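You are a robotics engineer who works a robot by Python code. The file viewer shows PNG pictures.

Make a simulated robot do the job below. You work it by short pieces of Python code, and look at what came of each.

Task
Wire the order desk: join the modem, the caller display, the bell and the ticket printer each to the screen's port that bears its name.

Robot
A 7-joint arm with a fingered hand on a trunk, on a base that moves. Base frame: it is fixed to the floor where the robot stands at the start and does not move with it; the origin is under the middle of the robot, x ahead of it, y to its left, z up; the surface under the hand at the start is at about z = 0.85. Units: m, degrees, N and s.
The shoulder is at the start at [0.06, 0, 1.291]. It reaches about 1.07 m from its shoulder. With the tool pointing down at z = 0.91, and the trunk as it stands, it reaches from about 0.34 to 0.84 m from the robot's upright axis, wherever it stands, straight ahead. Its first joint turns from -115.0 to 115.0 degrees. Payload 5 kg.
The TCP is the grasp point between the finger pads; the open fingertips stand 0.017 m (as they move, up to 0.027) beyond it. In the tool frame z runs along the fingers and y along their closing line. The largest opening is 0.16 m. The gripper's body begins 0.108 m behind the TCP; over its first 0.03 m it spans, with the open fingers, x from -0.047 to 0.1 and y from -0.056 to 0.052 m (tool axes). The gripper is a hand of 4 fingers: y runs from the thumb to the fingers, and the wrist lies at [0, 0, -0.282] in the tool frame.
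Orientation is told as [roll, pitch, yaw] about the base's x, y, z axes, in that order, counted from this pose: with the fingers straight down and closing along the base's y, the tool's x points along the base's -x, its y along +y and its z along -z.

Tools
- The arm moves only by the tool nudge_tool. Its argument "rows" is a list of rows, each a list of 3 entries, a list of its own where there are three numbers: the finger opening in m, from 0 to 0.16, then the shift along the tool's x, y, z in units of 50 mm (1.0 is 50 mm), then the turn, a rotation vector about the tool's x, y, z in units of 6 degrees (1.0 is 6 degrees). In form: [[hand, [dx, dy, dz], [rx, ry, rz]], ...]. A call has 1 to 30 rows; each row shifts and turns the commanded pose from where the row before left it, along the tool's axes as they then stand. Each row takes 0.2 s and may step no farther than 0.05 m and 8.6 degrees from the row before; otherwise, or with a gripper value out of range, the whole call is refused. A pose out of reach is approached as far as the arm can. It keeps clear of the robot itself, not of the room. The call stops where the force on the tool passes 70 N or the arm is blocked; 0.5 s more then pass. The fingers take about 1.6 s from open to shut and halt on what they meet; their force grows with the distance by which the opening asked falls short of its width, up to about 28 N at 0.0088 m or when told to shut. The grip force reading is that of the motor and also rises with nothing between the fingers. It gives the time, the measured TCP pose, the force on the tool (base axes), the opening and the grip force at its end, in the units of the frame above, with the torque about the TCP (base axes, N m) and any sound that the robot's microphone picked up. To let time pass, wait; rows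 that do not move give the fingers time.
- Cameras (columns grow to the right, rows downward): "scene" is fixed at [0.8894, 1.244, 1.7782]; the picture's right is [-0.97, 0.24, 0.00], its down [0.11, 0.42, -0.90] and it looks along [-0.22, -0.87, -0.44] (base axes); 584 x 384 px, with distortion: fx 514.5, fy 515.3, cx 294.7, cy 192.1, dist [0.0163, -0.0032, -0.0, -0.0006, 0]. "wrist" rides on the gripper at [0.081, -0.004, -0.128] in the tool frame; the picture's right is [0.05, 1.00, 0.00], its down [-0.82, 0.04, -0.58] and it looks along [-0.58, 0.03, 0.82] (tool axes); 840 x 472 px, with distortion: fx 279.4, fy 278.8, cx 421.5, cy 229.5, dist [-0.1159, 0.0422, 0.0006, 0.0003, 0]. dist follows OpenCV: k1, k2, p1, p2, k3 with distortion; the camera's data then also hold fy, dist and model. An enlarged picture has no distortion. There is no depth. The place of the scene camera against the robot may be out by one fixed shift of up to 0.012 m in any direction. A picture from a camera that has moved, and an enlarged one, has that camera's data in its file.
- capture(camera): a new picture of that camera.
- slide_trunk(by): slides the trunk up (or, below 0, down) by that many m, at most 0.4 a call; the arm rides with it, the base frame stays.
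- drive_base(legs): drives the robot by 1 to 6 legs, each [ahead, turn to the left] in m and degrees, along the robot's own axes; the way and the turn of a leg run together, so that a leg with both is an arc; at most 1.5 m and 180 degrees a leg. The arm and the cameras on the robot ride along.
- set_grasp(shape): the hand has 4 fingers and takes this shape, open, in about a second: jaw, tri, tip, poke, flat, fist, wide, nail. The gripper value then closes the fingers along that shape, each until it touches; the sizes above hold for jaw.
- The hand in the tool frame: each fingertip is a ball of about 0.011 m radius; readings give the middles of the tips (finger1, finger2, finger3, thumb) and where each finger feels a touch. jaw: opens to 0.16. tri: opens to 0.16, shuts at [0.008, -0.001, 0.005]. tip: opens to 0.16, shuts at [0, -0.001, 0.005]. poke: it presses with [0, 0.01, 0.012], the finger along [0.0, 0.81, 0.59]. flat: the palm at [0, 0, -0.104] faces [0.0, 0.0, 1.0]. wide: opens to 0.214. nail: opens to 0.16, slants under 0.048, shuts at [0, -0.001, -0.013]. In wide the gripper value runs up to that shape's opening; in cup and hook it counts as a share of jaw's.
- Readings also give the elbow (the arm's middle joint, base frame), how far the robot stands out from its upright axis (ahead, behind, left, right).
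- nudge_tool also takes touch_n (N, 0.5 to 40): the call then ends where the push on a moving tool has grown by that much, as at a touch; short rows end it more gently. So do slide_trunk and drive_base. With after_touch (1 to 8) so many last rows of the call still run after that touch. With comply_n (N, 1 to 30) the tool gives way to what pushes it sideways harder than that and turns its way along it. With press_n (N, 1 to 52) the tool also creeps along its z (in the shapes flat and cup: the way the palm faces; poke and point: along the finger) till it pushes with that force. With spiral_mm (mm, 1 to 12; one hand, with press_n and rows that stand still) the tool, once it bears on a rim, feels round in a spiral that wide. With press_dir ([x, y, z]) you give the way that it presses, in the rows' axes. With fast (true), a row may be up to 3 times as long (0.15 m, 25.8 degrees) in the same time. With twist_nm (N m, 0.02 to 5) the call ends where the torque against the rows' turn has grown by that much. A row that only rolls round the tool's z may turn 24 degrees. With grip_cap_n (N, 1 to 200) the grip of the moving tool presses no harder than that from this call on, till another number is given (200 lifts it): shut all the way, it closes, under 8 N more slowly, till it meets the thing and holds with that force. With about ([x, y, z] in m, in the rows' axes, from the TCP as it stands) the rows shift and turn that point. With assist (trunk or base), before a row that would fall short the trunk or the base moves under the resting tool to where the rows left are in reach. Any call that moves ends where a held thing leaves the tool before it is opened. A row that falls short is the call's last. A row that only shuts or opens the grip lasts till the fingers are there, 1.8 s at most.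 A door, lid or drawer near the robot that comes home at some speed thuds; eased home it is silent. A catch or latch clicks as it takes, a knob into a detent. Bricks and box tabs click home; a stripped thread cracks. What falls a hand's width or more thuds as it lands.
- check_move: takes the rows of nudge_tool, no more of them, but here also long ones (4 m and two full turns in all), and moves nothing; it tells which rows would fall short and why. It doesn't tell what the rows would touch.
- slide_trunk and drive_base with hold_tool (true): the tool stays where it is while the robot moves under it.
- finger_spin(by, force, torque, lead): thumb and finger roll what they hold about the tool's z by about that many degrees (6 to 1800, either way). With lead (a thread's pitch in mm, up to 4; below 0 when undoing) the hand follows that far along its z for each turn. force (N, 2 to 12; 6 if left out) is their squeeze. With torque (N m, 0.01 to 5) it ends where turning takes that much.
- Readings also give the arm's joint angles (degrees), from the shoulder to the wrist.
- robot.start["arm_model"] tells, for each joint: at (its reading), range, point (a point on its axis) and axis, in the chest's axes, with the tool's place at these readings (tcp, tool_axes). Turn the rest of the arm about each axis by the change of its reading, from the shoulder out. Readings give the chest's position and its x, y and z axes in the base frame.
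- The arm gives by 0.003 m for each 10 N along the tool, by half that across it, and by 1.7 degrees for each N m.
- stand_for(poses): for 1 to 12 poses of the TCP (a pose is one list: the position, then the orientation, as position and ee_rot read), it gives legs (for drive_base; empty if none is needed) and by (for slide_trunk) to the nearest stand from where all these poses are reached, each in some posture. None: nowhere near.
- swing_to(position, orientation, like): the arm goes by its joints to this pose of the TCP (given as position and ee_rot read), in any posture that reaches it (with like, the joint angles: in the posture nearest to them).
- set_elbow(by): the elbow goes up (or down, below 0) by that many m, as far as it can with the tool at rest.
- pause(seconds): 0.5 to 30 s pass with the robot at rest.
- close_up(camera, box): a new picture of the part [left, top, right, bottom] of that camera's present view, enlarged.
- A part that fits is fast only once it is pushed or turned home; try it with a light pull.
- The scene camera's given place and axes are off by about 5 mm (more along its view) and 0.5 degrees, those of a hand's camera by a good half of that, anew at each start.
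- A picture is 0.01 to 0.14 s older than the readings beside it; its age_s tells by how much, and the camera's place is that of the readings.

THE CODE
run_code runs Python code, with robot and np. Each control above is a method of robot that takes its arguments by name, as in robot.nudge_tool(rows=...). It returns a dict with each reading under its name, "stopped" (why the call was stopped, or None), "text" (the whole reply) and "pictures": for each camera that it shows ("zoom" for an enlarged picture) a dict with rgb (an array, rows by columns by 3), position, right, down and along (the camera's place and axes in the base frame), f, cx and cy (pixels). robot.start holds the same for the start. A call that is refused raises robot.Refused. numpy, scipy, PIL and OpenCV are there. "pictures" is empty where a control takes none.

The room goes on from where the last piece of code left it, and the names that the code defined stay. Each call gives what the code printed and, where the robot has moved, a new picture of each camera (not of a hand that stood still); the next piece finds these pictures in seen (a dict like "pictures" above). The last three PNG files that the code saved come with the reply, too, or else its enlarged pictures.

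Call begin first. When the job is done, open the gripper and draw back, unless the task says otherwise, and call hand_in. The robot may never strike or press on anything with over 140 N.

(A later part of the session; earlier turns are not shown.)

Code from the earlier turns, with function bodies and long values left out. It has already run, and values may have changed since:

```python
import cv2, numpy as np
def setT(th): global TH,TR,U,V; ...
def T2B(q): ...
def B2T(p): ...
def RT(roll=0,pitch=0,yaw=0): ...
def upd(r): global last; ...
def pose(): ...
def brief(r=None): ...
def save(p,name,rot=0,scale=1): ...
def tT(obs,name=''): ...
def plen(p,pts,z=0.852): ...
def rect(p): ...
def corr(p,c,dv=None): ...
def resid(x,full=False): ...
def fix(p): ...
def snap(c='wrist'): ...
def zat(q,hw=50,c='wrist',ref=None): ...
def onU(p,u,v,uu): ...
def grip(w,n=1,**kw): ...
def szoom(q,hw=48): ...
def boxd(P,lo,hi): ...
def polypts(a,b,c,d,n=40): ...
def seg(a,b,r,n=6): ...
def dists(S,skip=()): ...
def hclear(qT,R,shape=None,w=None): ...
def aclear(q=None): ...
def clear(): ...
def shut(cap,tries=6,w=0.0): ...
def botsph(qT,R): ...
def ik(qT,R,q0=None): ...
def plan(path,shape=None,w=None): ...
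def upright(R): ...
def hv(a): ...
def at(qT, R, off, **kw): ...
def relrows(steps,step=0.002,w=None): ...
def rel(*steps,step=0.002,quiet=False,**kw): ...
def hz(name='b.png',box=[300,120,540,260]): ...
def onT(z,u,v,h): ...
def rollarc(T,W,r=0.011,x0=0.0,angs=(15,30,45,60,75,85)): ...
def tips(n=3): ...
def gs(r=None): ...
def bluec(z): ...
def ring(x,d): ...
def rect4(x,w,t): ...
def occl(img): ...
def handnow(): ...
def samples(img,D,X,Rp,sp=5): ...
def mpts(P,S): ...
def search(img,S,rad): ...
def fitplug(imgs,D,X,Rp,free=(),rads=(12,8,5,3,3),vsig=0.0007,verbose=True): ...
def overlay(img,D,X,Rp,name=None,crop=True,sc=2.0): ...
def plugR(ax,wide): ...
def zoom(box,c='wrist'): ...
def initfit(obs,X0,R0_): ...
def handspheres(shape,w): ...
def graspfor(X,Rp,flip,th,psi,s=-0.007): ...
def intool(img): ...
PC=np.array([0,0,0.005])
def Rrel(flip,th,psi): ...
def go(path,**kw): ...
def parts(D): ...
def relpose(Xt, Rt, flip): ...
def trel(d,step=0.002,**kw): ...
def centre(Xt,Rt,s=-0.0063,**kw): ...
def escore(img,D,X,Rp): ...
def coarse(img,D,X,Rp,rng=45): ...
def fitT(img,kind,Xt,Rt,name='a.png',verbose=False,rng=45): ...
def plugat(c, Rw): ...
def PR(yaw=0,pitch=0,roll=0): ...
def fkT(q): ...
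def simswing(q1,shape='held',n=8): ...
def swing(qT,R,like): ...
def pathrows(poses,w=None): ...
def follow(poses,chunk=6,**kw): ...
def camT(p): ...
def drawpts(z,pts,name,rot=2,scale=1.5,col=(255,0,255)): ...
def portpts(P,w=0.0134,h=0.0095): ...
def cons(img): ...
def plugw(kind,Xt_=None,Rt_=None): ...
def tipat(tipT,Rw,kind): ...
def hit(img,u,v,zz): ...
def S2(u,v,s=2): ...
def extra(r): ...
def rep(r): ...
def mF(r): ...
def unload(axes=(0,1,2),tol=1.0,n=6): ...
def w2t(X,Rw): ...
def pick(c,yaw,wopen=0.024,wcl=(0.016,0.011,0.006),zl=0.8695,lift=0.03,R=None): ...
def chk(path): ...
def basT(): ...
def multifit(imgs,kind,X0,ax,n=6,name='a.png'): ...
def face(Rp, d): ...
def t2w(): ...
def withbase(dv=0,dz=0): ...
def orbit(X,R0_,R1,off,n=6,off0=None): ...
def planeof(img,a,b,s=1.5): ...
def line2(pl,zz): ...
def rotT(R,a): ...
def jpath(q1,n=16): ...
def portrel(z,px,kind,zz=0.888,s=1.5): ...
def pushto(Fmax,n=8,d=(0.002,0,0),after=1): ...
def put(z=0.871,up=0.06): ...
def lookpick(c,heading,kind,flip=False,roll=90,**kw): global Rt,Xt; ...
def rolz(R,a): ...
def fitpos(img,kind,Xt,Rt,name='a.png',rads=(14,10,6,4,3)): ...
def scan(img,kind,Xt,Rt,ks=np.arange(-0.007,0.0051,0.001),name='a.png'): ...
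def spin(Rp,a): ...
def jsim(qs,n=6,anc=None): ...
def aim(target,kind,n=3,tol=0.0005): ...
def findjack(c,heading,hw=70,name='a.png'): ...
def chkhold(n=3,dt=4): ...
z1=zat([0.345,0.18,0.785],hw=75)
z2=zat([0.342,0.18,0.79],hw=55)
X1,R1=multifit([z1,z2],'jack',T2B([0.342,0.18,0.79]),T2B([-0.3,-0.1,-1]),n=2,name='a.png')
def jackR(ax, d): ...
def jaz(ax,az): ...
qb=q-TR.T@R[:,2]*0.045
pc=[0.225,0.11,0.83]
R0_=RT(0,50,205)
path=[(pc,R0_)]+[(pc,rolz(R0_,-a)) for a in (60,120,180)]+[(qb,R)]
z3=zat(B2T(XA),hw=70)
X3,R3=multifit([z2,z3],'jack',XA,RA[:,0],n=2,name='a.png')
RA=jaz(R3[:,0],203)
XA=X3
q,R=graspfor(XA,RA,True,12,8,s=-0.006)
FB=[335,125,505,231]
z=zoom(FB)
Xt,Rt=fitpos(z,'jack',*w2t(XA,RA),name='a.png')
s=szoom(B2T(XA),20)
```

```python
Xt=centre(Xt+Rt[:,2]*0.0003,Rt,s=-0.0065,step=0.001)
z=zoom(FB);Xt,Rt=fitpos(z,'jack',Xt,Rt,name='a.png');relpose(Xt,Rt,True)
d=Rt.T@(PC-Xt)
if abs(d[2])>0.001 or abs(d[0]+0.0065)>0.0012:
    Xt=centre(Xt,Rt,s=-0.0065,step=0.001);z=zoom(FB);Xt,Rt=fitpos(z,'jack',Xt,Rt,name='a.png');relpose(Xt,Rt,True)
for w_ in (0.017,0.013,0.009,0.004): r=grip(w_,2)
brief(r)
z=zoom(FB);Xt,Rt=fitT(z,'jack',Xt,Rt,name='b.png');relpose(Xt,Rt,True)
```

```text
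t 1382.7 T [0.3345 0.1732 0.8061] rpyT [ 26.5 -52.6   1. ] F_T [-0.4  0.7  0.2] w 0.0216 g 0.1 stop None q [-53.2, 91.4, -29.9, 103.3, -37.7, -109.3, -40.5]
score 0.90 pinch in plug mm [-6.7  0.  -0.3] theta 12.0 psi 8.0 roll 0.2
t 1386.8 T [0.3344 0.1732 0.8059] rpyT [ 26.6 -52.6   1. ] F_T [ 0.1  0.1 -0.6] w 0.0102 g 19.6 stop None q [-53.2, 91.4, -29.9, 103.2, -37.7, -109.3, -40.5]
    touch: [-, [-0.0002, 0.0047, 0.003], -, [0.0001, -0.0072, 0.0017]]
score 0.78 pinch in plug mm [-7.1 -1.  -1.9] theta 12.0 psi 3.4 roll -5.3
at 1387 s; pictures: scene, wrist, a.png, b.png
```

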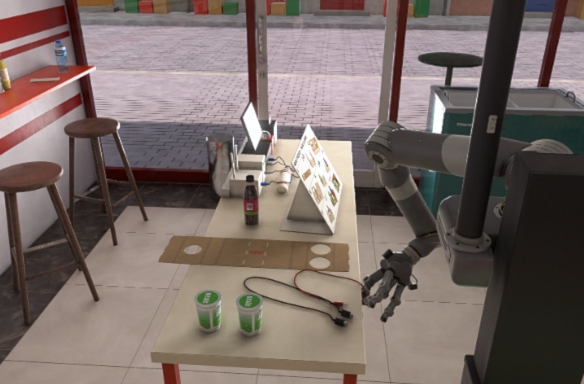

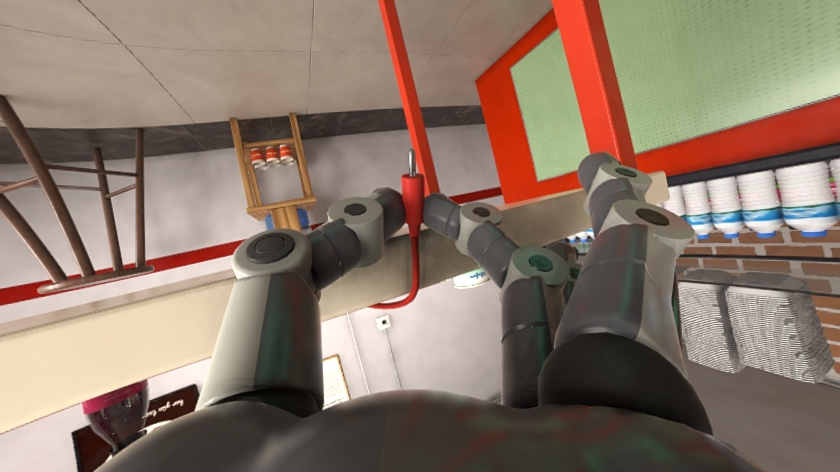

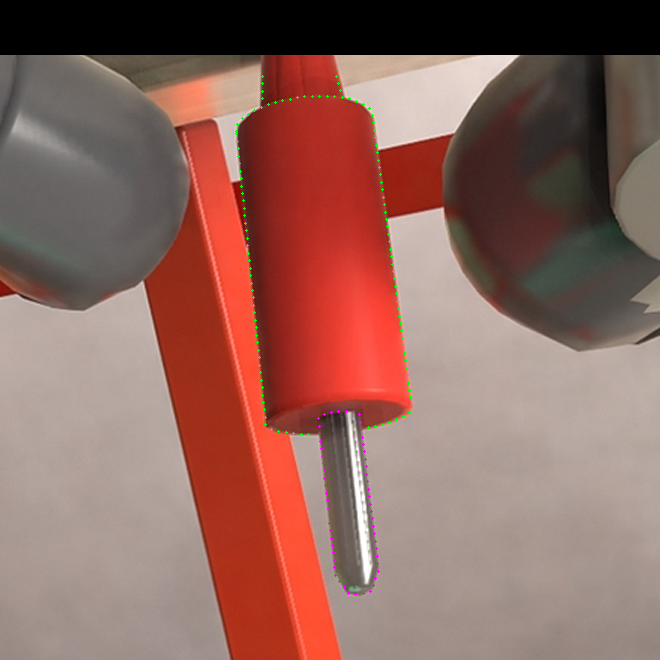

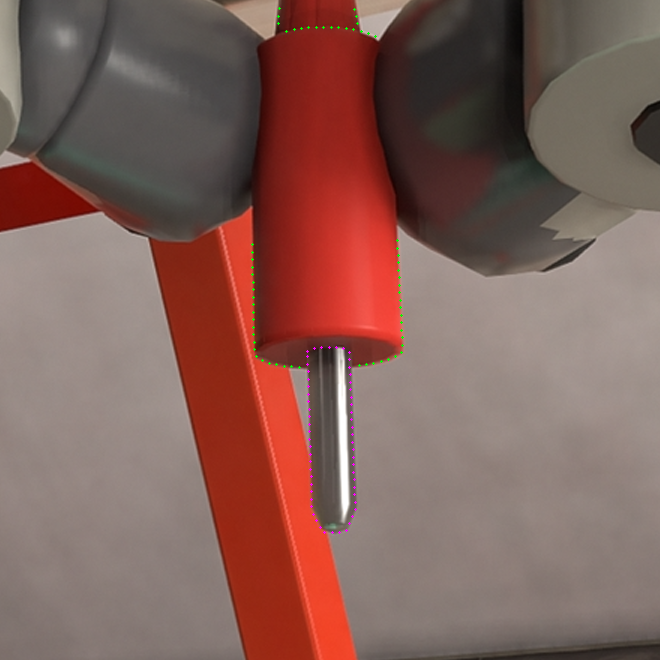

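```python
for w_ in (0.009,0.013,0.02): r=grip(w_,2)
trel([0.0003,0,-0.0022],step=0.001)
z=zoom(FB);Xt,Rt=fitpos(z,'jack',*w2t(XA,RA),name='a.png');relpose(Xt,Rt,True)
for w_ in (0.016,0.013,0.009,0.004): r=grip(w_,2)
brief(r);r=grip(0.004,3);print(r['touch'],r['fingertips'])
z=zoom(FB);Xt,Rt=fitT(z,'jack',Xt,Rt,name='b.png');relpose(Xt,Rt,True)
```

```text
t 1390.4 T [0.3363 0.1723 0.8077] rpyT [ 26.6 -52.6   1. ] F_T [-0.7  0.3  0.8] w 0.0205 g 0.1 stop None q [-53.2, 91.2, -29.9, 103.5, -37.8, -109.4, -40.6]
score 0.77 pinch in plug mm [-8.1 -1.6  1. ] theta 12.0 psi 8.1 roll 0.1
t 1395.3 T [0.3365 0.1723 0.8076] rpyT [ 26.6 -52.6   1. ] F_T [ 0.1 -0.1  0.2] w 0.01 g 18.9 stop None q [-53.2, 91.2, -29.9, 103.4, -37.8, -109.4, -40.6]
    touch: [-, [-0.0001, 0.0059, 0.0047], -, [0.001, -0.0045, 0.0016]]
[None, [0.0005, 0.0055, 0.0042], None, [0.0011, -0.0055, 0.0014]] [[0.0303, 0.0958, 0.0043], [0.0004, 0.0136, 0.005], [-0.0302, 0.0993, 0.0028], [0.0, -0.0148, 0.0027]]
score 0.84 pinch in plug mm [-7.9  1.  -1.9] theta 13.2 psi 2.8 roll 9.8
at 1396 s; pictures: scene, wrist, a.png, b.png
```

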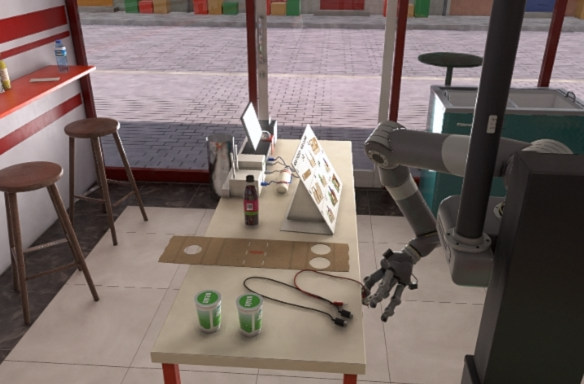

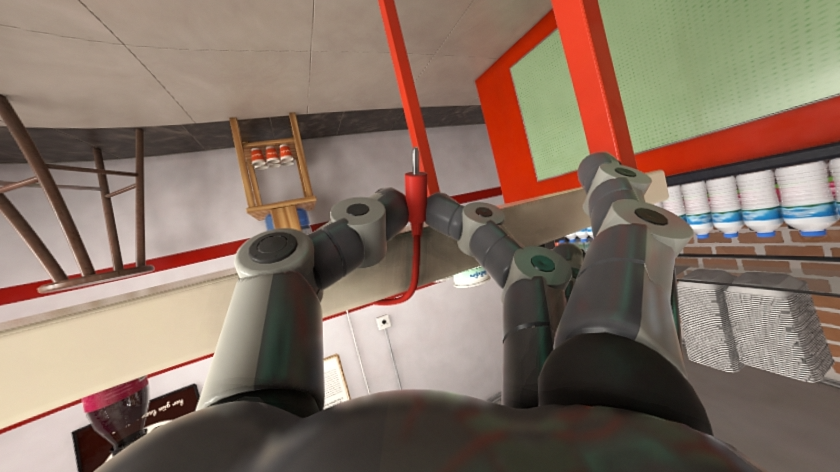

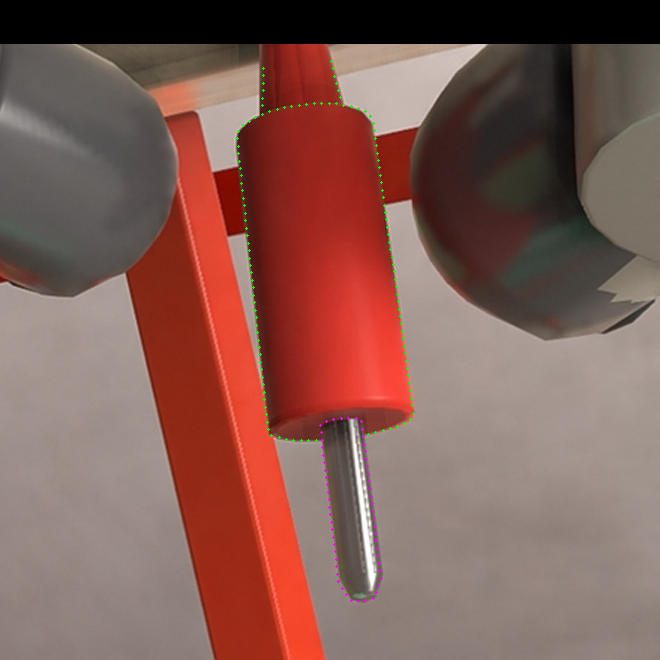

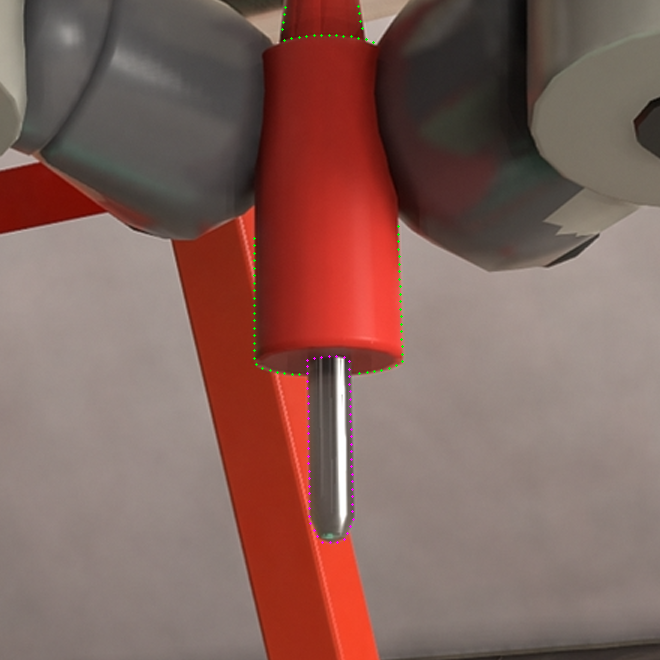

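```python
R=pose()[1]
ok=go([([0.318,0.168,0.83],R),([0.315,0.165,0.90],R),([0.37,0.17,1.0],R)],step=0.008,touch_n=2.5)
ANC=np.array([0.44,0.26,0.856])
plan([([0.44,0.18,1.08],RT(13,-35,10)),([0.50,0.19,1.15],RT(5,-18,18)),([0.55,0.21,1.22],RT(0,0,25)),([0.56,0.21,1.36],RT(0,0,25))],shape='held')
s=szoom([0.5,0.22,0.93],100);save(s,'a.png',scale=1.5)
```

```text
t 1397.7 T [0.3139 0.1689 0.8298] rpyT [ 26.4 -52.7   1.1] F_T [ 0.5  0.1 -0.1] w 0.01 g 18.4 stop None q [-52.4, 89.0, -32.1, 107.1, -38.6, -112.4, -40.7]
    touch: [-, [-0.0007, 0.0057, 0.0043], -, [0.0017, -0.0048, 0.0028]]
hand {'table': 0.0181, 'sign': 0.2391, 'cups': 0.3389, 'bottle': 0.4548} arm {'table': 0.209, 'sign': 0.316, 'cups': 0.4407, 'bottle': 0.4759} [0.303 0.156 1.313]
t 1400.9 T [0.3162 0.1653 0.9019] rpyT [ 26.4 -52.7   1.1] F_T [ 0.  -0.4 -0.3] w 0.0097 g 17.7 stop None q [-54.2, 80.8, -35.2, 114.4, -41.3, -114.5, -38.6]
    touch: [-, [0.0006, 0.0056, 0.0034], -, [0.0009, -0.0058, 0.0026]]
hand {'table': 0.0387, 'sign': 0.2435, 'cups': 0.3369, 'bottle': 0.451} arm {'table': 0.2497, 'sign': 0.3444, 'cups': 0.4738, 'bottle': 0.4992} [0.307 0.163 1.376]
t 1405.7 T [0.3701 0.1692 0.9981] rpyT [ 27.1 -52.5   0.4] F_T [-0.3  1.2 -1.1] w 0.0097 g 17.5 stop None q [-61.4, 65.7, -38.5, 121.3, -46.2, -111.9, -30.6]
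    touch: [-, [0.0001, 0.0057, 0.0037], -, [0.0009, -0.0059, 0.0017]]
hand {'table': 0.127, 'sign': 0.2496, 'cups': 0.2877, 'bottle': 0.4071} arm {'table': 0.2875, 'sign': 0.3478, 'cups': 0.5043, 'bottle': 0.5088} [0.317 0.212 1.474]
[0.44 0.18 1.08] err 0.0 [-93.  53. -59. 125. -58. -92. -13.] H {'table': 0.2074, 'cups': 0.2452, 'sign': 0.2583, 'bottle': 0.3637} A {'sign': 0.3494, 'table': 0.394, 'cups': 0.4681, 'bottle': 0.4754}
[0.5  0.19 1.15] err 0.0 [-112.   53.  -74.  112.  -78.  -87.   11.] H {'cups': 0.2408, 'sign': 0.2679, 'table': 0.2782, 'bottle': 0.3544} A {'sign': 0.3753, 'cups': 0.4659, 'bottle': 0.4837, 'table': 0.502}
[0.55 0.21 1.22] err 0.0 [-112.   43.  -62.   92. -116.  -82.   39.] H {'cups': 0.2688, 'sign': 0.3183, 'table': 0.3505, 'bottle': 0.3885} A {'sign': 0.4561, 'cups': 0.4917, 'table': 0.5369, 'bottle': 0.5375}
[0.56 0.21 1.36] err 0.0 [-110.   36.  -63.   78. -116. -102.   55.] H {'sign': 0.396, 'cups': 0.3966, 'bottle': 0.4702, 'table': 0.4905} A {'table': 0.5369, 'sign': 0.5669, 'cups': 0.6273, 'bottle': 0.6484}
at 1406 s; pictures: scene, wrist, a.png
```

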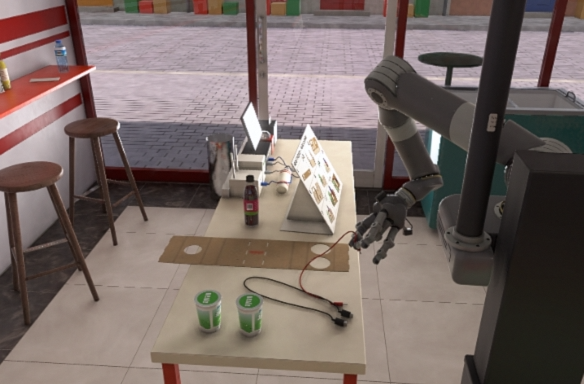

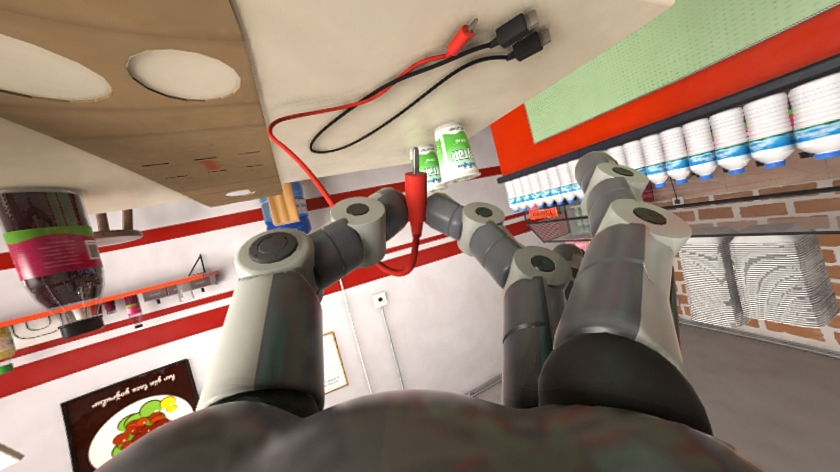

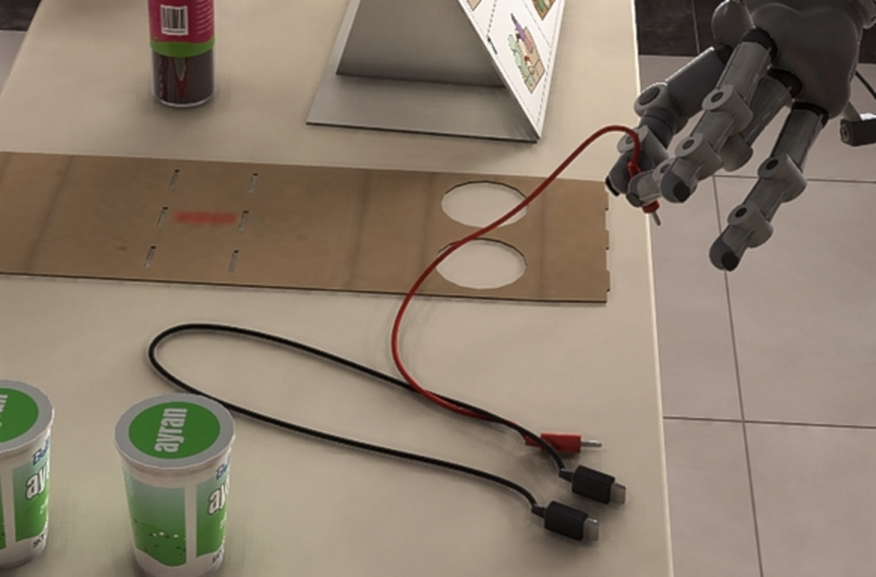

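```python
R=RT(20,-42,8)
pp=[([0.48,0.24,1.09],R),([0.57,0.28,1.16],R),([0.62,0.28,1.22],R)]
plan(pp+[([0.60,0.24,1.38],R)],shape='held')
ok=go(pp,step=0.01,ang=4)
s=szoom([0.52,0.26,0.98],120);save(s,'a.png',scale=1.5)
```

```text
[0.48 0.24 1.09] err 0.0 [-91.  48. -50. 125. -56. -92. -14.] H {'cups': 0.1962, 'table': 0.2173, 'sign': 0.2952, 'bottle': 0.3773} A {'sign': 0.3437, 'table': 0.3735, 'cups': 0.4309, 'bottle': 0.4643}
[0.57 0.28 1.16] err 0.0 [-102.   42.  -53.  118.  -61.  -84.    0.] H {'cups': 0.1903, 'table': 0.2873, 'sign': 0.3282, 'bottle': 0.3863} A {'sign': 0.3571, 'cups': 0.4176, 'table': 0.4418, 'bottle': 0.4651}
[0.62 0.28 1.22] err 0.0 [-104.   39.  -54.  109.  -67.  -83.   12.] H {'cups': 0.2388, 'sign': 0.3453, 'table': 0.3473, 'bottle': 0.3973} A {'sign': 0.3774, 'cups': 0.4473, 'bottle': 0.4786, 'table': 0.5018}
[0.6  0.24 1.38] err 0.0 [-104.   27.  -62.   99.  -80.  -92.   32.] H {'sign': 0.3999, 'cups': 0.4036, 'bottle': 0.4744, 'table': 0.5073} A {'sign': 0.4846, 'table': 0.5369, 'bottle': 0.5901, 'cups': 0.609}
t 1409.3 T [0.4798 0.2425 1.0905] rpyT [ 20.2 -42.    8.2] F_T [ 0.   0.3 -0.2] w 0.0097 g 17.5 stop None q [-90.1, 49.0, -48.6, 125.2, -55.4, -91.4, -15.5]
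    touch: [-, [-0.0001, 0.0056, 0.0043], -, [0.0014, -0.0051, 0.002]]
hand {'cups': 0.1958, 'table': 0.2177, 'sign': 0.2974, 'bottle': 0.3791} arm {'sign': 0.3433, 'table': 0.3734, 'cups': 0.4297, 'bottle': 0.4636} [0.321 0.379 1.586]
t 1412.0 T [0.5701 0.2798 1.1598] rpyT [ 20.2 -42.1   8.2] F_T [0.3 0.5 0. ] w 0.0097 g 18.0 stop None q [-98.8, 42.6, -49.1, 117.7, -61.4, -82.5, -2.4]
    touch: [-, [-0.0002, 0.0055, 0.0037], -, [0.0002, -0.0055, 0.0022]]
hand {'cups': 0.1901, 'table': 0.287, 'sign': 0.3277, 'bottle': 0.3856} arm {'sign': 0.3547, 'cups': 0.4175, 'table': 0.44, 'bottle': 0.4632} [0.294 0.422 1.626]
t 1414.0 T [0.6192 0.2788 1.2202] rpyT [ 19.8 -41.9   8.1] F_T [-0.2 -1.3 -0.9] w 0.0097 g 17.2 stop None q [-99.1, 38.0, -47.8, 109.2, -70.0, -78.3, 8.5]
    touch: [-, [0.0002, 0.0052, 0.004], -, [0.0002, -0.0055, 0.0019]]
hand {'cups': 0.2391, 'sign': 0.3444, 'table': 0.3475, 'bottle': 0.3968} arm {'sign': 0.3767, 'cups': 0.4473, 'bottle': 0.4779, 'table': 0.502} [0.274 0.421 1.648]
at 1414 s; pictures: scene, wrist, a.png
```

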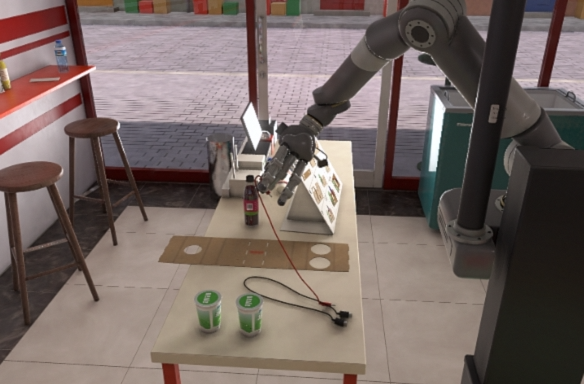

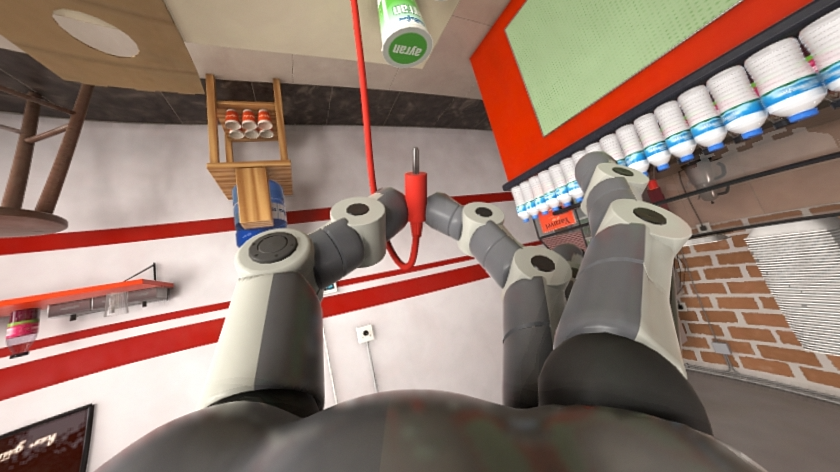

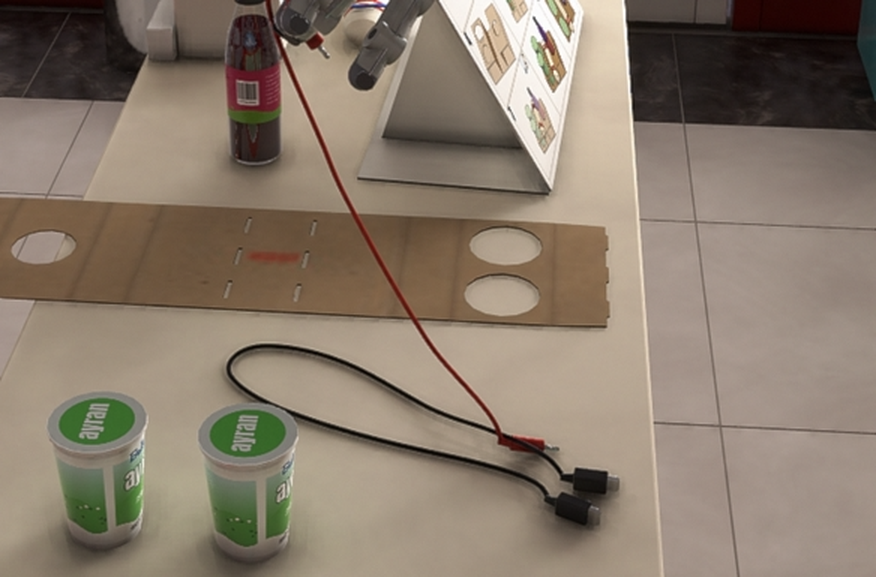

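```python
ok=go([([0.69,0.28,1.225],R)],step=0.006,ang=4)
s=szoom([0.52,0.26,0.88],60);save(s,'a.png',scale=1.5)
```

```text
t 1417.2 T [0.6898 0.281  1.2238] rpyT [ 20.  -42.    7.9] F_T [ 0.1 -0.7 -0.3] w 0.0097 g 17.8 stop None q [-96.6, 43.2, -43.8, 96.9, -70.8, -76.8, 16.4]
    touch: [-, [0.0001, 0.0063, 0.0041], -, [0.0012, -0.006, 0.0018]]
hand {'cups': 0.2419, 'table': 0.3511, 'sign': 0.3527, 'bottle': 0.3896} arm {'sign': 0.3664, 'cups': 0.4295, 'bottle': 0.4548, 'table': 0.5064} [0.3   0.414 1.622]
at 1418 s; pictures: scene, wrist, a.png
```

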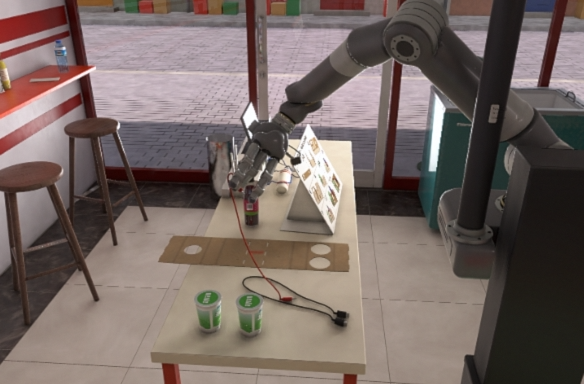

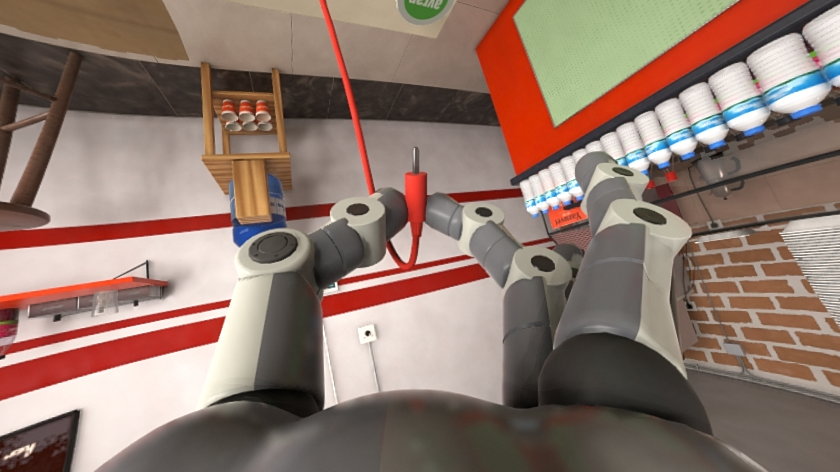

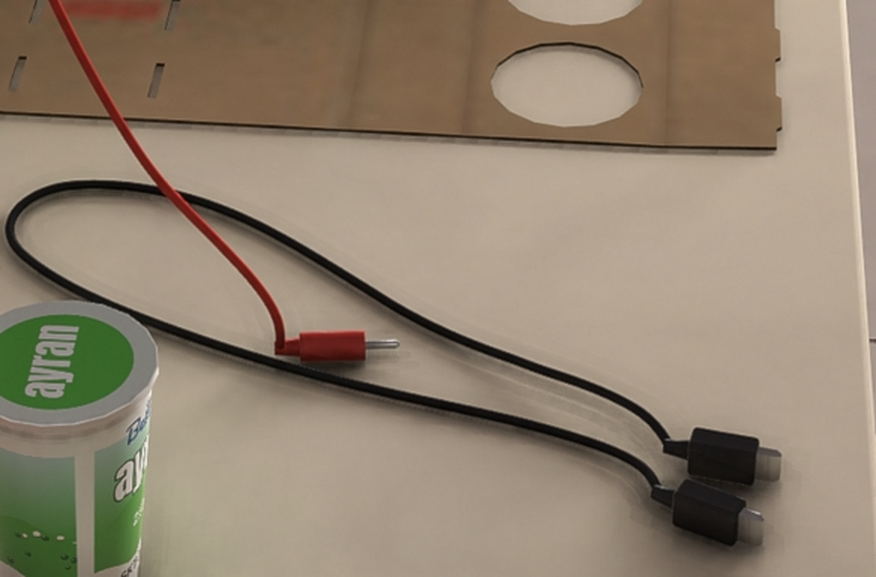

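```python
R2_=RT(12,-30,15)
pp=[([0.57,0.26,1.26],R),([0.56,0.25,1.38],R),([0.42,0.15,1.39],R),([0.27,0.0,1.39],R)]
plan(pp,shape='held')
ok=go(pp,step=0.012,ang=4)
upd(robot.pause(seconds=2))
```

```text
[0.57 0.26 1.26] err 0.0 [-99.  30. -51. 114. -77. -80.   9.] H {'cups': 0.288, 'sign': 0.3446, 'table': 0.3873, 'bottle': 0.4171} A {'sign': 0.4099, 'cups': 0.5076, 'bottle': 0.5203, 'table': 0.5418}
[0.56 0.25 1.38] err 0.0 [-103.   19.  -57.  107.  -89.  -84.   26.] H {'cups': 0.4077, 'sign': 0.4087, 'bottle': 0.4916, 'table': 0.5073} A {'sign': 0.5013, 'table': 0.55, 'bottle': 0.6113, 'cups': 0.6202}
[0.42 0.15 1.39] err 0.0 [ -89.   15.  -63.  111.  -91. -100.   21.] H {'sign': 0.391, 'cups': 0.485, 'bottle': 0.5088, 'table': 0.5173} A {'sign': 0.5344, 'table': 0.55, 'bottle': 0.662, 'cups': 0.687}
[0.27 0.   1.39] err 0.0 [ -51.   28.  -52.   94.  -79. -129.   21.] H {'sign': 0.4124, 'table': 0.5224, 'bottle': 0.5471, 'cups': 0.6231} A {'table': 0.55, 'sign': 0.6079, 'cups': 0.687, 'bottle': 0.7442}
t 1420.3 T [0.5692 0.2597 1.2608] rpyT [ 19.8 -42.2   7.9] F_T [ 0.6  0.3 -0.1] w 0.0097 g 17.7 stop None q [-97.2, 29.2, -49.3, 114.3, -77.6, -78.4, 8.5]
    touch: [-, [-0.0001, 0.0055, 0.0037], -, [0.001, -0.0064, 0.0024]]
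hand {'cups': 0.2891, 'sign': 0.3449, 'table': 0.3881, 'bottle': 0.4179} arm {'sign': 0.4111, 'cups': 0.5087, 'bottle': 0.5218, 'table': 0.5423} [0.225 0.407 1.686]
t 1423.1 T [0.5623 0.2501 1.3799] rpyT [ 19.9 -42.1   8.1] F_T [-0.4  0.9 -1.2] w 0.0097 g 17.4 stop None q [-96.1, 15.9, -47.6, 107.3, -93.8, -79.3, 26.4]
    touch: [-, [0.0002, 0.0057, 0.0047], -, [0.0009, -0.0057, 0.0019]]
hand {'cups': 0.4072, 'sign': 0.4086, 'bottle': 0.4909, 'table': 0.5072} arm {'sign': 0.502, 'table': 0.5505, 'bottle': 0.6117, 'cups': 0.6196} [0.146 0.397 1.725]
t 1426.9 T [0.417  0.1502 1.3922] rpyT [ 19.8 -41.6   8.4] F_T [ 0.2 -0.5 -0.3] w 0.0097 g 17.4 stop None q [-80.4, 11.3, -51.9, 110.3, -96.2, -96.1, 21.5]
    touch: [-, [-0.0004, 0.006, 0.004], -, [0.0012, -0.0061, 0.002]]
hand {'sign': 0.3941, 'cups': 0.4882, 'bottle': 0.5121, 'table': 0.5194} arm {'sign': 0.5385, 'table': 0.5506, 'bottle': 0.666, 'cups': 0.6879} [0.104 0.365 1.735]
t 1431.3 T [0.27   0.0002 1.3865] rpyT [ 20.5 -42.2   7.5] F_T [-0.1 -0.3  0.2] w 0.0097 g 18.0 stop None q [-47.6, 26.7, -48.0, 94.5, -81.4, -126.9, 20.2]
    touch: [-, [-0.0002, 0.0057, 0.004], -, [0.0006, -0.0054, 0.0019]]
hand {'sign': 0.4102, 'table': 0.5189, 'bottle': 0.545, 'cups': 0.6207} arm {'table': 0.5505, 'sign': 0.6055, 'cups': 0.6877, 'bottle': 0.742} [0.135 0.257 1.693]
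at 1434 s; pictures: scene, wrist
```

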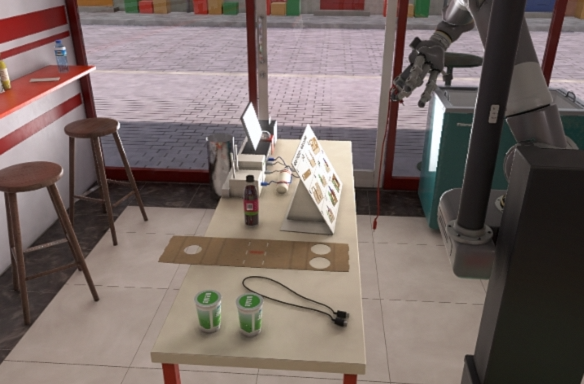

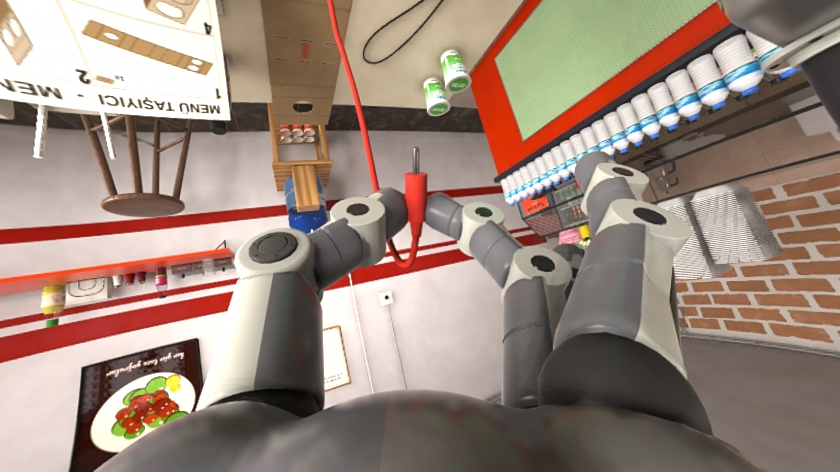

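```python
r=upd(robot.drive_base(legs=[[0.47,0]],touch_n=15));brief(r);print(basT())
if not r['stopped']:
    r=upd(robot.drive_base(legs=[[0.47,0]],touch_n=15));brief(r);print(basT())
clear()
```

```text
t 1446.7 T [ 0.259  -0.4674  1.3879] rpyT [ 20.5 -42.2   7.4] F_T [ 0.3  0.5 -0.5] w 0.0097 g 17.8 stop None q [-47.7, 26.6, -48.0, 94.5, -81.4, -126.9, 20.1]
    touch: [-, [-0.0002, 0.0054, 0.004], -, [0.0011, -0.0058, 0.0021]]
(array([0.006, 0.007]), -109.7)
t 1457.2 T [ 0.2463 -0.9457  1.3873] rpyT [ 20.5 -42.2   7.3] F_T [ 0.4  0.  -0.3] w 0.0097 g 17.6 stop None q [-47.7, 26.6, -48.0, 94.5, -81.4, -126.9, 20.1]
    touch: [-, [-0.0001, 0.0064, 0.0041], -, [0.0015, -0.0062, 0.0019]]
(array([-0.009, -0.47 ]), -110.0)
hand {'table': 0.5236, 'sign': 0.528, 'leg': 0.5619, 'printer': 0.6264} arm {'sign': 0.546, 'table': 0.5618, 'wrap': 0.7315, 'leg': 0.7506} [ 0.113 -0.688  1.693]
at 1458 s; pictures: scene, wrist
```

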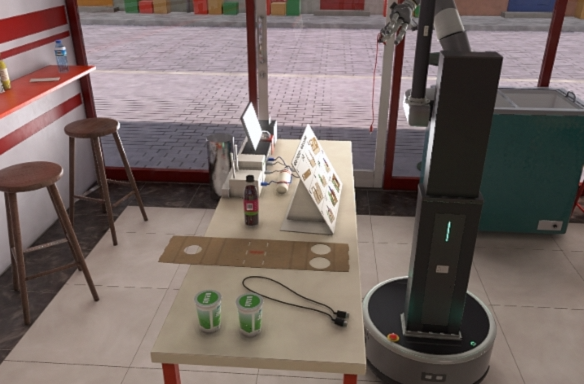

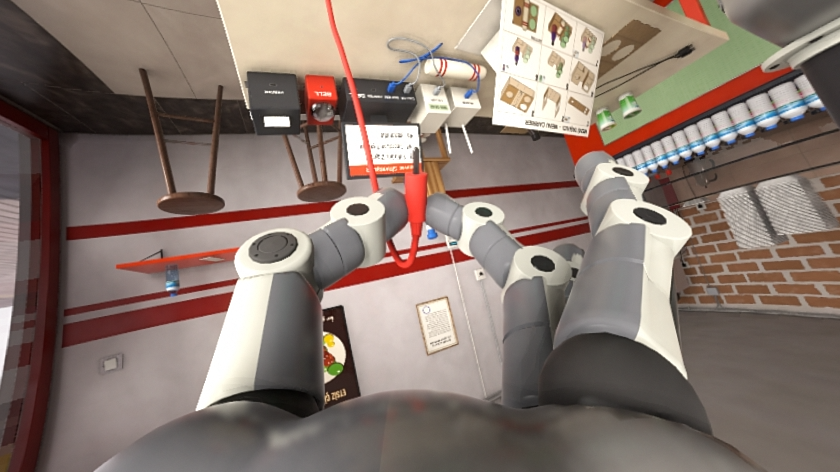

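```python
Ps=np.array([0.7385,-0.802,0.888]);Rw=PR(-7,0,0)
Rt=jackR(pose()[1]@Rt[:,0],B2T(-pose()[1][:,2]));Rt=pose()[1].T@Rt;relpose(Xt,Rt,True)
pp=[([0.28,-0.92,1.34],RT(10,-20,20)),([0.28,-0.90,1.30],RT(0,0,45)),([0.28,-0.90,1.28],RT(0,0,105)),([0.28,-0.89,1.25],RT(0,0,165)),([0.29,-0.88,1.15],RT(0,0,168)),([0.45,-0.86,1.10],RT(0,0,170)),([0.58,-0.83,1.0],RT(0,5,170)),tipat(Ps+[-0.045,0.003,0.035],Rw,'jack'),tipat(Ps+[0.009,0,0],Rw,'jack'),tipat(Ps+[0.014,0,0],Rw,'jack')]
plan(pp,shape='held');chk(pp[:7])
```

```text
pinch in plug mm [-7.9  0.8 -1.9] theta 13.0 psi 2.8 roll 4.2
[ 0.28 -0.92  1.34] err 0.0 [ -74.   25.  -61.   98. -108. -103.   13.] H {'sign': 0.4518, 'table': 0.4718, 'leg': 0.514, 'printer': 0.5714} A {'sign': 0.546, 'table': 0.5618, 'wrap': 0.7315, 'leg': 0.7343}
[ 0.28 -0.9   1.3 ] err 0.0 [ -98.   22.  -71.  109. -135.  -77.   -6.] H {'table': 0.4345, 'sign': 0.4378, 'leg': 0.4825, 'printer': 0.5478} A {'sign': 0.546, 'table': 0.5618, 'panel': 0.6708, 'printer': 0.7101}
[ 0.28 -0.9   1.28] err 0.0 [ -90.   19.  -59.  110. -142.  -72.  -63.] H {'table': 0.4143, 'sign': 0.4372, 'leg': 0.4667, 'printer': 0.5349} A {'sign': 0.546, 'table': 0.5618, 'panel': 0.6581, 'printer': 0.6943}
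[ 0.28 -0.89  1.25] err 0.0 [ -82.   17.  -48.  114. -147.  -65. -122.] H {'table': 0.3863, 'sign': 0.4094, 'leg': 0.4271, 'printer': 0.5282} A {'sign': 0.5367, 'table': 0.5618, 'panel': 0.6391, 'leg': 0.6675}
[ 0.29 -0.88  1.15] err 0.0 [ -77.   26.  -41.  119. -142.  -51. -135.] H {'table': 0.2864, 'leg': 0.3284, 'sign': 0.3599, 'printer': 0.4682} A {'sign': 0.4606, 'table': 0.5206, 'leg': 0.5717, 'panel': 0.5749}
[ 0.45 -0.86  1.1 ] err 0.0 [ -80.   42.  -33.   99. -136.  -55. -123.] H {'table': 0.2305, 'sign': 0.2495, 'leg': 0.2785, 'printer': 0.2991} A {'sign': 0.3539, 'panel': 0.4122, 'printer': 0.4551, 'dome': 0.4555}
[ 0.58 -0.83  1.  ] err 0.0 [ -81.   59.  -26.   82. -131.  -50. -118.] H {'table': 0.1301, 'printer': 0.1449, 'dome': 0.1501, 'bell': 0.1539} A {'sign': 0.2526, 'panel': 0.2682, 'dome': 0.315, 'printer': 0.3259}
[ 0.658 -0.794  0.926] err 0.0 [ -82.   69.  -22.   73. -127.  -39. -120.] H {'table': 0.0533, 'bell': 0.0615, 'dome': 0.067, 'screen': 0.0697} A {'sign': 0.185, 'panel': 0.1972, 'dome': 0.2339, 'screen': 0.2437}
[ 0.712 -0.797  0.891] err 0.0 [ -81.   81.  -24.   53. -128.  -47. -108.] H {'bell': 0.0075, 'dome': 0.0137, 'screen': 0.0157, 'table': 0.0183} A {'panel': 0.1346, 'sign': 0.1714, 'dome': 0.1788, 'screen': 0.1891}
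[ 0.717 -0.797  0.891] err 0.0 [ -81.   82.  -24.   51. -128.  -48. -107.] H {'bell': 0.0025, 'dome': 0.0088, 'screen': 0.0107, 'table': 0.0183} A {'panel': 0.1299, 'sign': 0.1704, 'dome': 0.1768, 'screen': 0.1873}
every row is in reach
fingertips at the last pose, as now bent (base frame): [[0.271, -1.067, 0.998], [0.283, -0.981, 0.996], [0.216, -1.043, 0.995], [0.297, -0.957, 0.998]]
at 1459 s; pictures: scene, wrist
```

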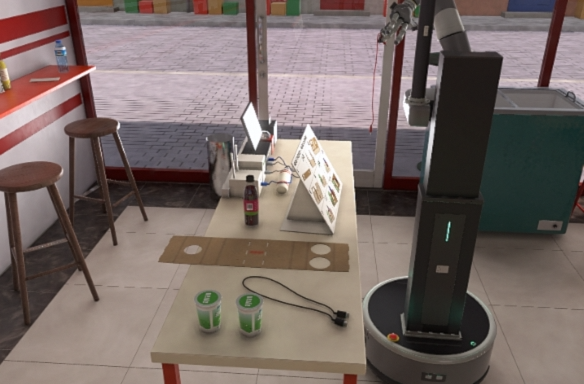

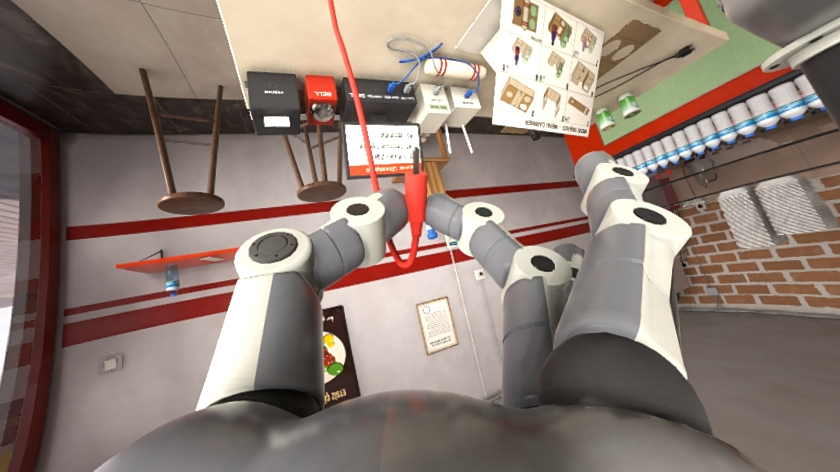

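```python
ok=go(pp[:4],step=0.015,ang=4)
upd(robot.pause(seconds=2))
if ok: ok=go([([0.30,-0.86,1.12],RT(0,0,168))],step=0.012,ang=4)
upd(robot.pause(seconds=1.5))
s=szoom([0.32,-0.86,0.9],130);save(s,'a.png',scale=1.5)
```

```text
t 1461.3 T [ 0.2803 -0.9176  1.3417] rpyT [  9.9 -20.   20.2] F_T [ 0.5 -0.7  0.3] w 0.0097 g 17.8 stop None q [-73.7, 25.4, -60.8, 98.3, -107.8, -103.3, 12.6]
    touch: [-, [0.0002, 0.0056, 0.0048], -, [0.001, -0.0064, 0.0014]]
hand {'sign': 0.4513, 'table': 0.4735, 'leg': 0.5161, 'printer': 0.5723} arm {'sign': 0.5471, 'table': 0.5629, 'wrap': 0.7326, 'leg': 0.7359} [ 0.155 -0.617  1.701]
t 1463.6 T [ 0.2798 -0.9009  1.2972] rpyT [ 0.1 -0.1 45. ] F_T [0.4 0.1 0.5] w 0.0097 g 17.5 stop None q [-98.4, 24.6, -72.5, 108.2, -131.9, -78.5, -7.7]
    touch: [-, [-0.0004, 0.0057, 0.0039], -, [0.0007, -0.0067, 0.0023]]
hand {'table': 0.4317, 'sign': 0.4374, 'leg': 0.4796, 'printer': 0.5462} arm {'sign': 0.547, 'table': 0.5626, 'panel': 0.6701, 'printer': 0.7091} [ 0.165 -0.544  1.706]
t 1467.5 T [ 0.2792 -0.9006  1.2814] rpyT [  0.1   0.  104.8] F_T [-0.2 -0.4 -0.9] w 0.0097 g 17.8 stop None q [-91.0, 19.9, -60.8, 110.0, -140.3, -72.4, -64.0]
    touch: [-, [0.0001, 0.0063, 0.0037], -, [0.0014, -0.0061, 0.002]]
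hand {'table': 0.4157, 'sign': 0.4387, 'leg': 0.4679, 'printer': 0.5362} arm {'sign': 0.5473, 'table': 0.5631, 'panel': 0.6581, 'printer': 0.6943} [ 0.14  -0.564  1.717]
t 1471.6 T [ 0.2804 -0.8883  1.248 ] rpyT [ -0.1   0.  164.8] F_T [-0.3 -0.2 -0.8] w 0.0097 g 17.3 stop None q [-81.3, 17.0, -46.9, 113.8, -147.2, -64.9, -121.7]
    touch: [-, [0.0001, 0.006, 0.0041], -, [0.0007, -0.0062, 0.0027]]
hand {'table': 0.3843, 'sign': 0.4072, 'leg': 0.4252, 'printer': 0.527} arm {'sign': 0.534, 'table': 0.5631, 'panel': 0.6374, 'leg': 0.6658} [ 0.122 -0.581  1.722]
t 1476.9 T [ 0.2992 -0.8604  1.1198] rpyT [  0.1   0.1 167.9] F_T [0.1 0.1 0.1] w 0.0097 g 17.9 stop None q [-77.7, 28.8, -38.5, 120.8, -139.7, -45.6, -137.3]
    touch: [-, [-0.0004, 0.0055, 0.003], -, [0.0009, -0.0058, 0.0019]]
hand {'table': 0.2549, 'leg': 0.3018, 'sign': 0.3302, 'printer': 0.4451} arm {'sign': 0.4248, 'table': 0.4901, 'leg': 0.548, 'panel': 0.5515} [ 0.192 -0.603  1.684]
at 1479 s; pictures: scene, wrist, a.png
```

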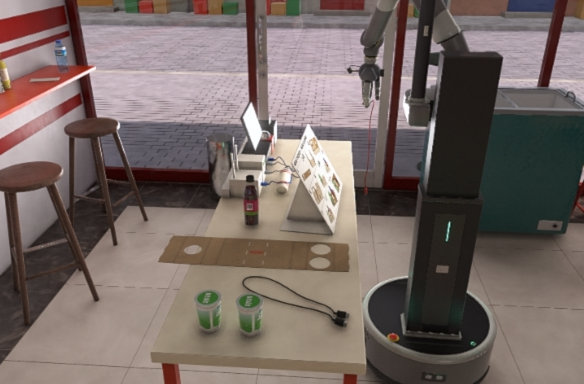

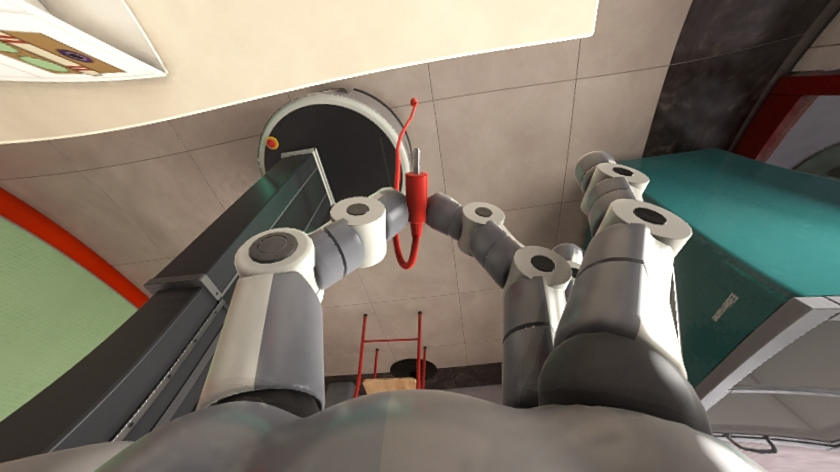

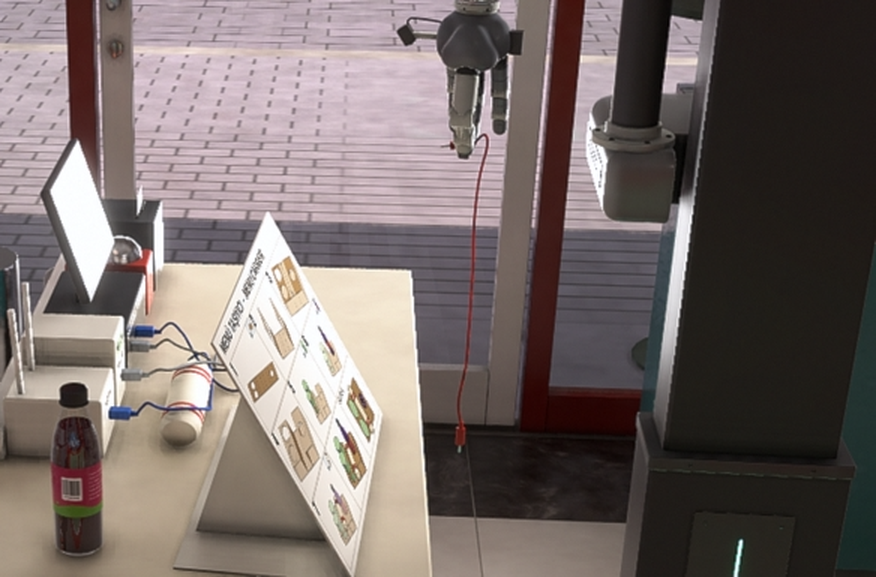

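```python
Rw=PR(-4,0,0)
ok=go([([0.33,-0.835,1.02],RT(0,0,170)),([0.47,-0.825,0.97],RT(0,0,171)),([0.58,-0.81,0.95],RT(0,6,172)),tipat([0.698,-0.799,0.915],Rw,'jack')],step=0.012,ang=4)
z=zoom(FB);Xt,Rt=fitT(z,'jack',Xt,Rt,name='b.png');Rt=pose()[1].T@jackR(pose()[1]@Rt[:,0],[0,0,1]);relpose(Xt,Rt,True);tip,_=plugw('jack')
s=szoom(tip+[0.0,0,-0.01],16);save(s,'c.png',scale=1.5)
z=zat([0.739,-0.802,0.888],hw=45);print(camT(z))
drawpts(cons(z),portpts(Ps,0.007,0.007),'a.png')
```

```text
t 1480.8 T [ 0.331  -0.8338  1.0195] rpyT [  0.1  -0.4 170.5] F_T [ 0.1 -0.3 -0.6] w 0.0097 g 17.3 stop None q [-74.5, 40.8, -28.7, 119.5, -132.0, -34.2, -146.7]
    touch: [-, [-0.0003, 0.006, 0.0038], -, [0.0008, -0.0053, 0.0018]]
hand {'table': 0.151, 'leg': 0.2119, 'sign': 0.262, 'dome': 0.3614} arm {'sign': 0.3376, 'table': 0.3878, 'leg': 0.4593, 'dome': 0.4777} [ 0.252 -0.628  1.63 ]
t 1484.2 T [ 0.4714 -0.8247  0.9716] rpyT [ -0.2   0.4 170.9] F_T [-0.4  0.5 -1. ] w 0.0097 g 17.6 stop None q [-79.4, 55.2, -26.1, 97.6, -130.8, -42.2, -130.0]
    touch: [-, [0.0001, 0.0055, 0.0044], -, [0.0016, -0.0061, 0.002]]
hand {'table': 0.102, 'leg': 0.1788, 'sign': 0.1974, 'dome': 0.2219} arm {'sign': 0.2502, 'panel': 0.3343, 'table': 0.3377, 'dome': 0.3447} [ 0.318 -0.616  1.551]
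t 1487.1 T [ 0.5794 -0.8099  0.9492] rpyT [  0.    5.9 171.9] F_T [-0.  -1.3  0.8] w 0.0097 g 17.9 stop None q [-80.8, 63.1, -23.9, 82.6, -129.4, -43.0, -123.6]
    touch: [-, [0.0001, 0.0058, 0.0041], -, [0.0008, -0.0058, 0.0017]]
hand {'table': 0.0793, 'bell': 0.137, 'dome': 0.1407, 'printer': 0.1427} arm {'sign': 0.2124, 'panel': 0.2514, 'dome': 0.2785, 'screen': 0.2924} [ 0.342 -0.61   1.502]
t 1489.6 T [ 0.6626 -0.7968  0.9176] rpyT [ -0.9  12.8 172.2] F_T [ 0.1 -0.5 -0.5] w 0.0097 g 18.1 stop None q [-80.3, 71.0, -21.1, 69.9, -127.1, -40.1, -122.4]
    touch: [-, [-0.0001, 0.006, 0.004], -, [0.0006, -0.0049, 0.0022]]
hand {'table': 0.0448, 'bell': 0.0518, 'dome': 0.0573, 'screen': 0.0659} arm {'sign': 0.1892, 'panel': 0.1915, 'dome': 0.2244, 'screen': 0.2355} [ 0.358 -0.615  1.451]
score 0.87 pinch in plug mm [-7.9  0.6 -1.9] theta 12.7 psi 1.9 roll 4.3
plug c [ 0.6715 -0.7982  0.9147] tip [ 0.6983 -0.8005  0.9149] ypr [-4.9 -0.3 -0. ]
[ 0.7131 -0.8054  1.0614]
at 1490 s; pictures: scene, wrist, b.png, c.png, a.png
```

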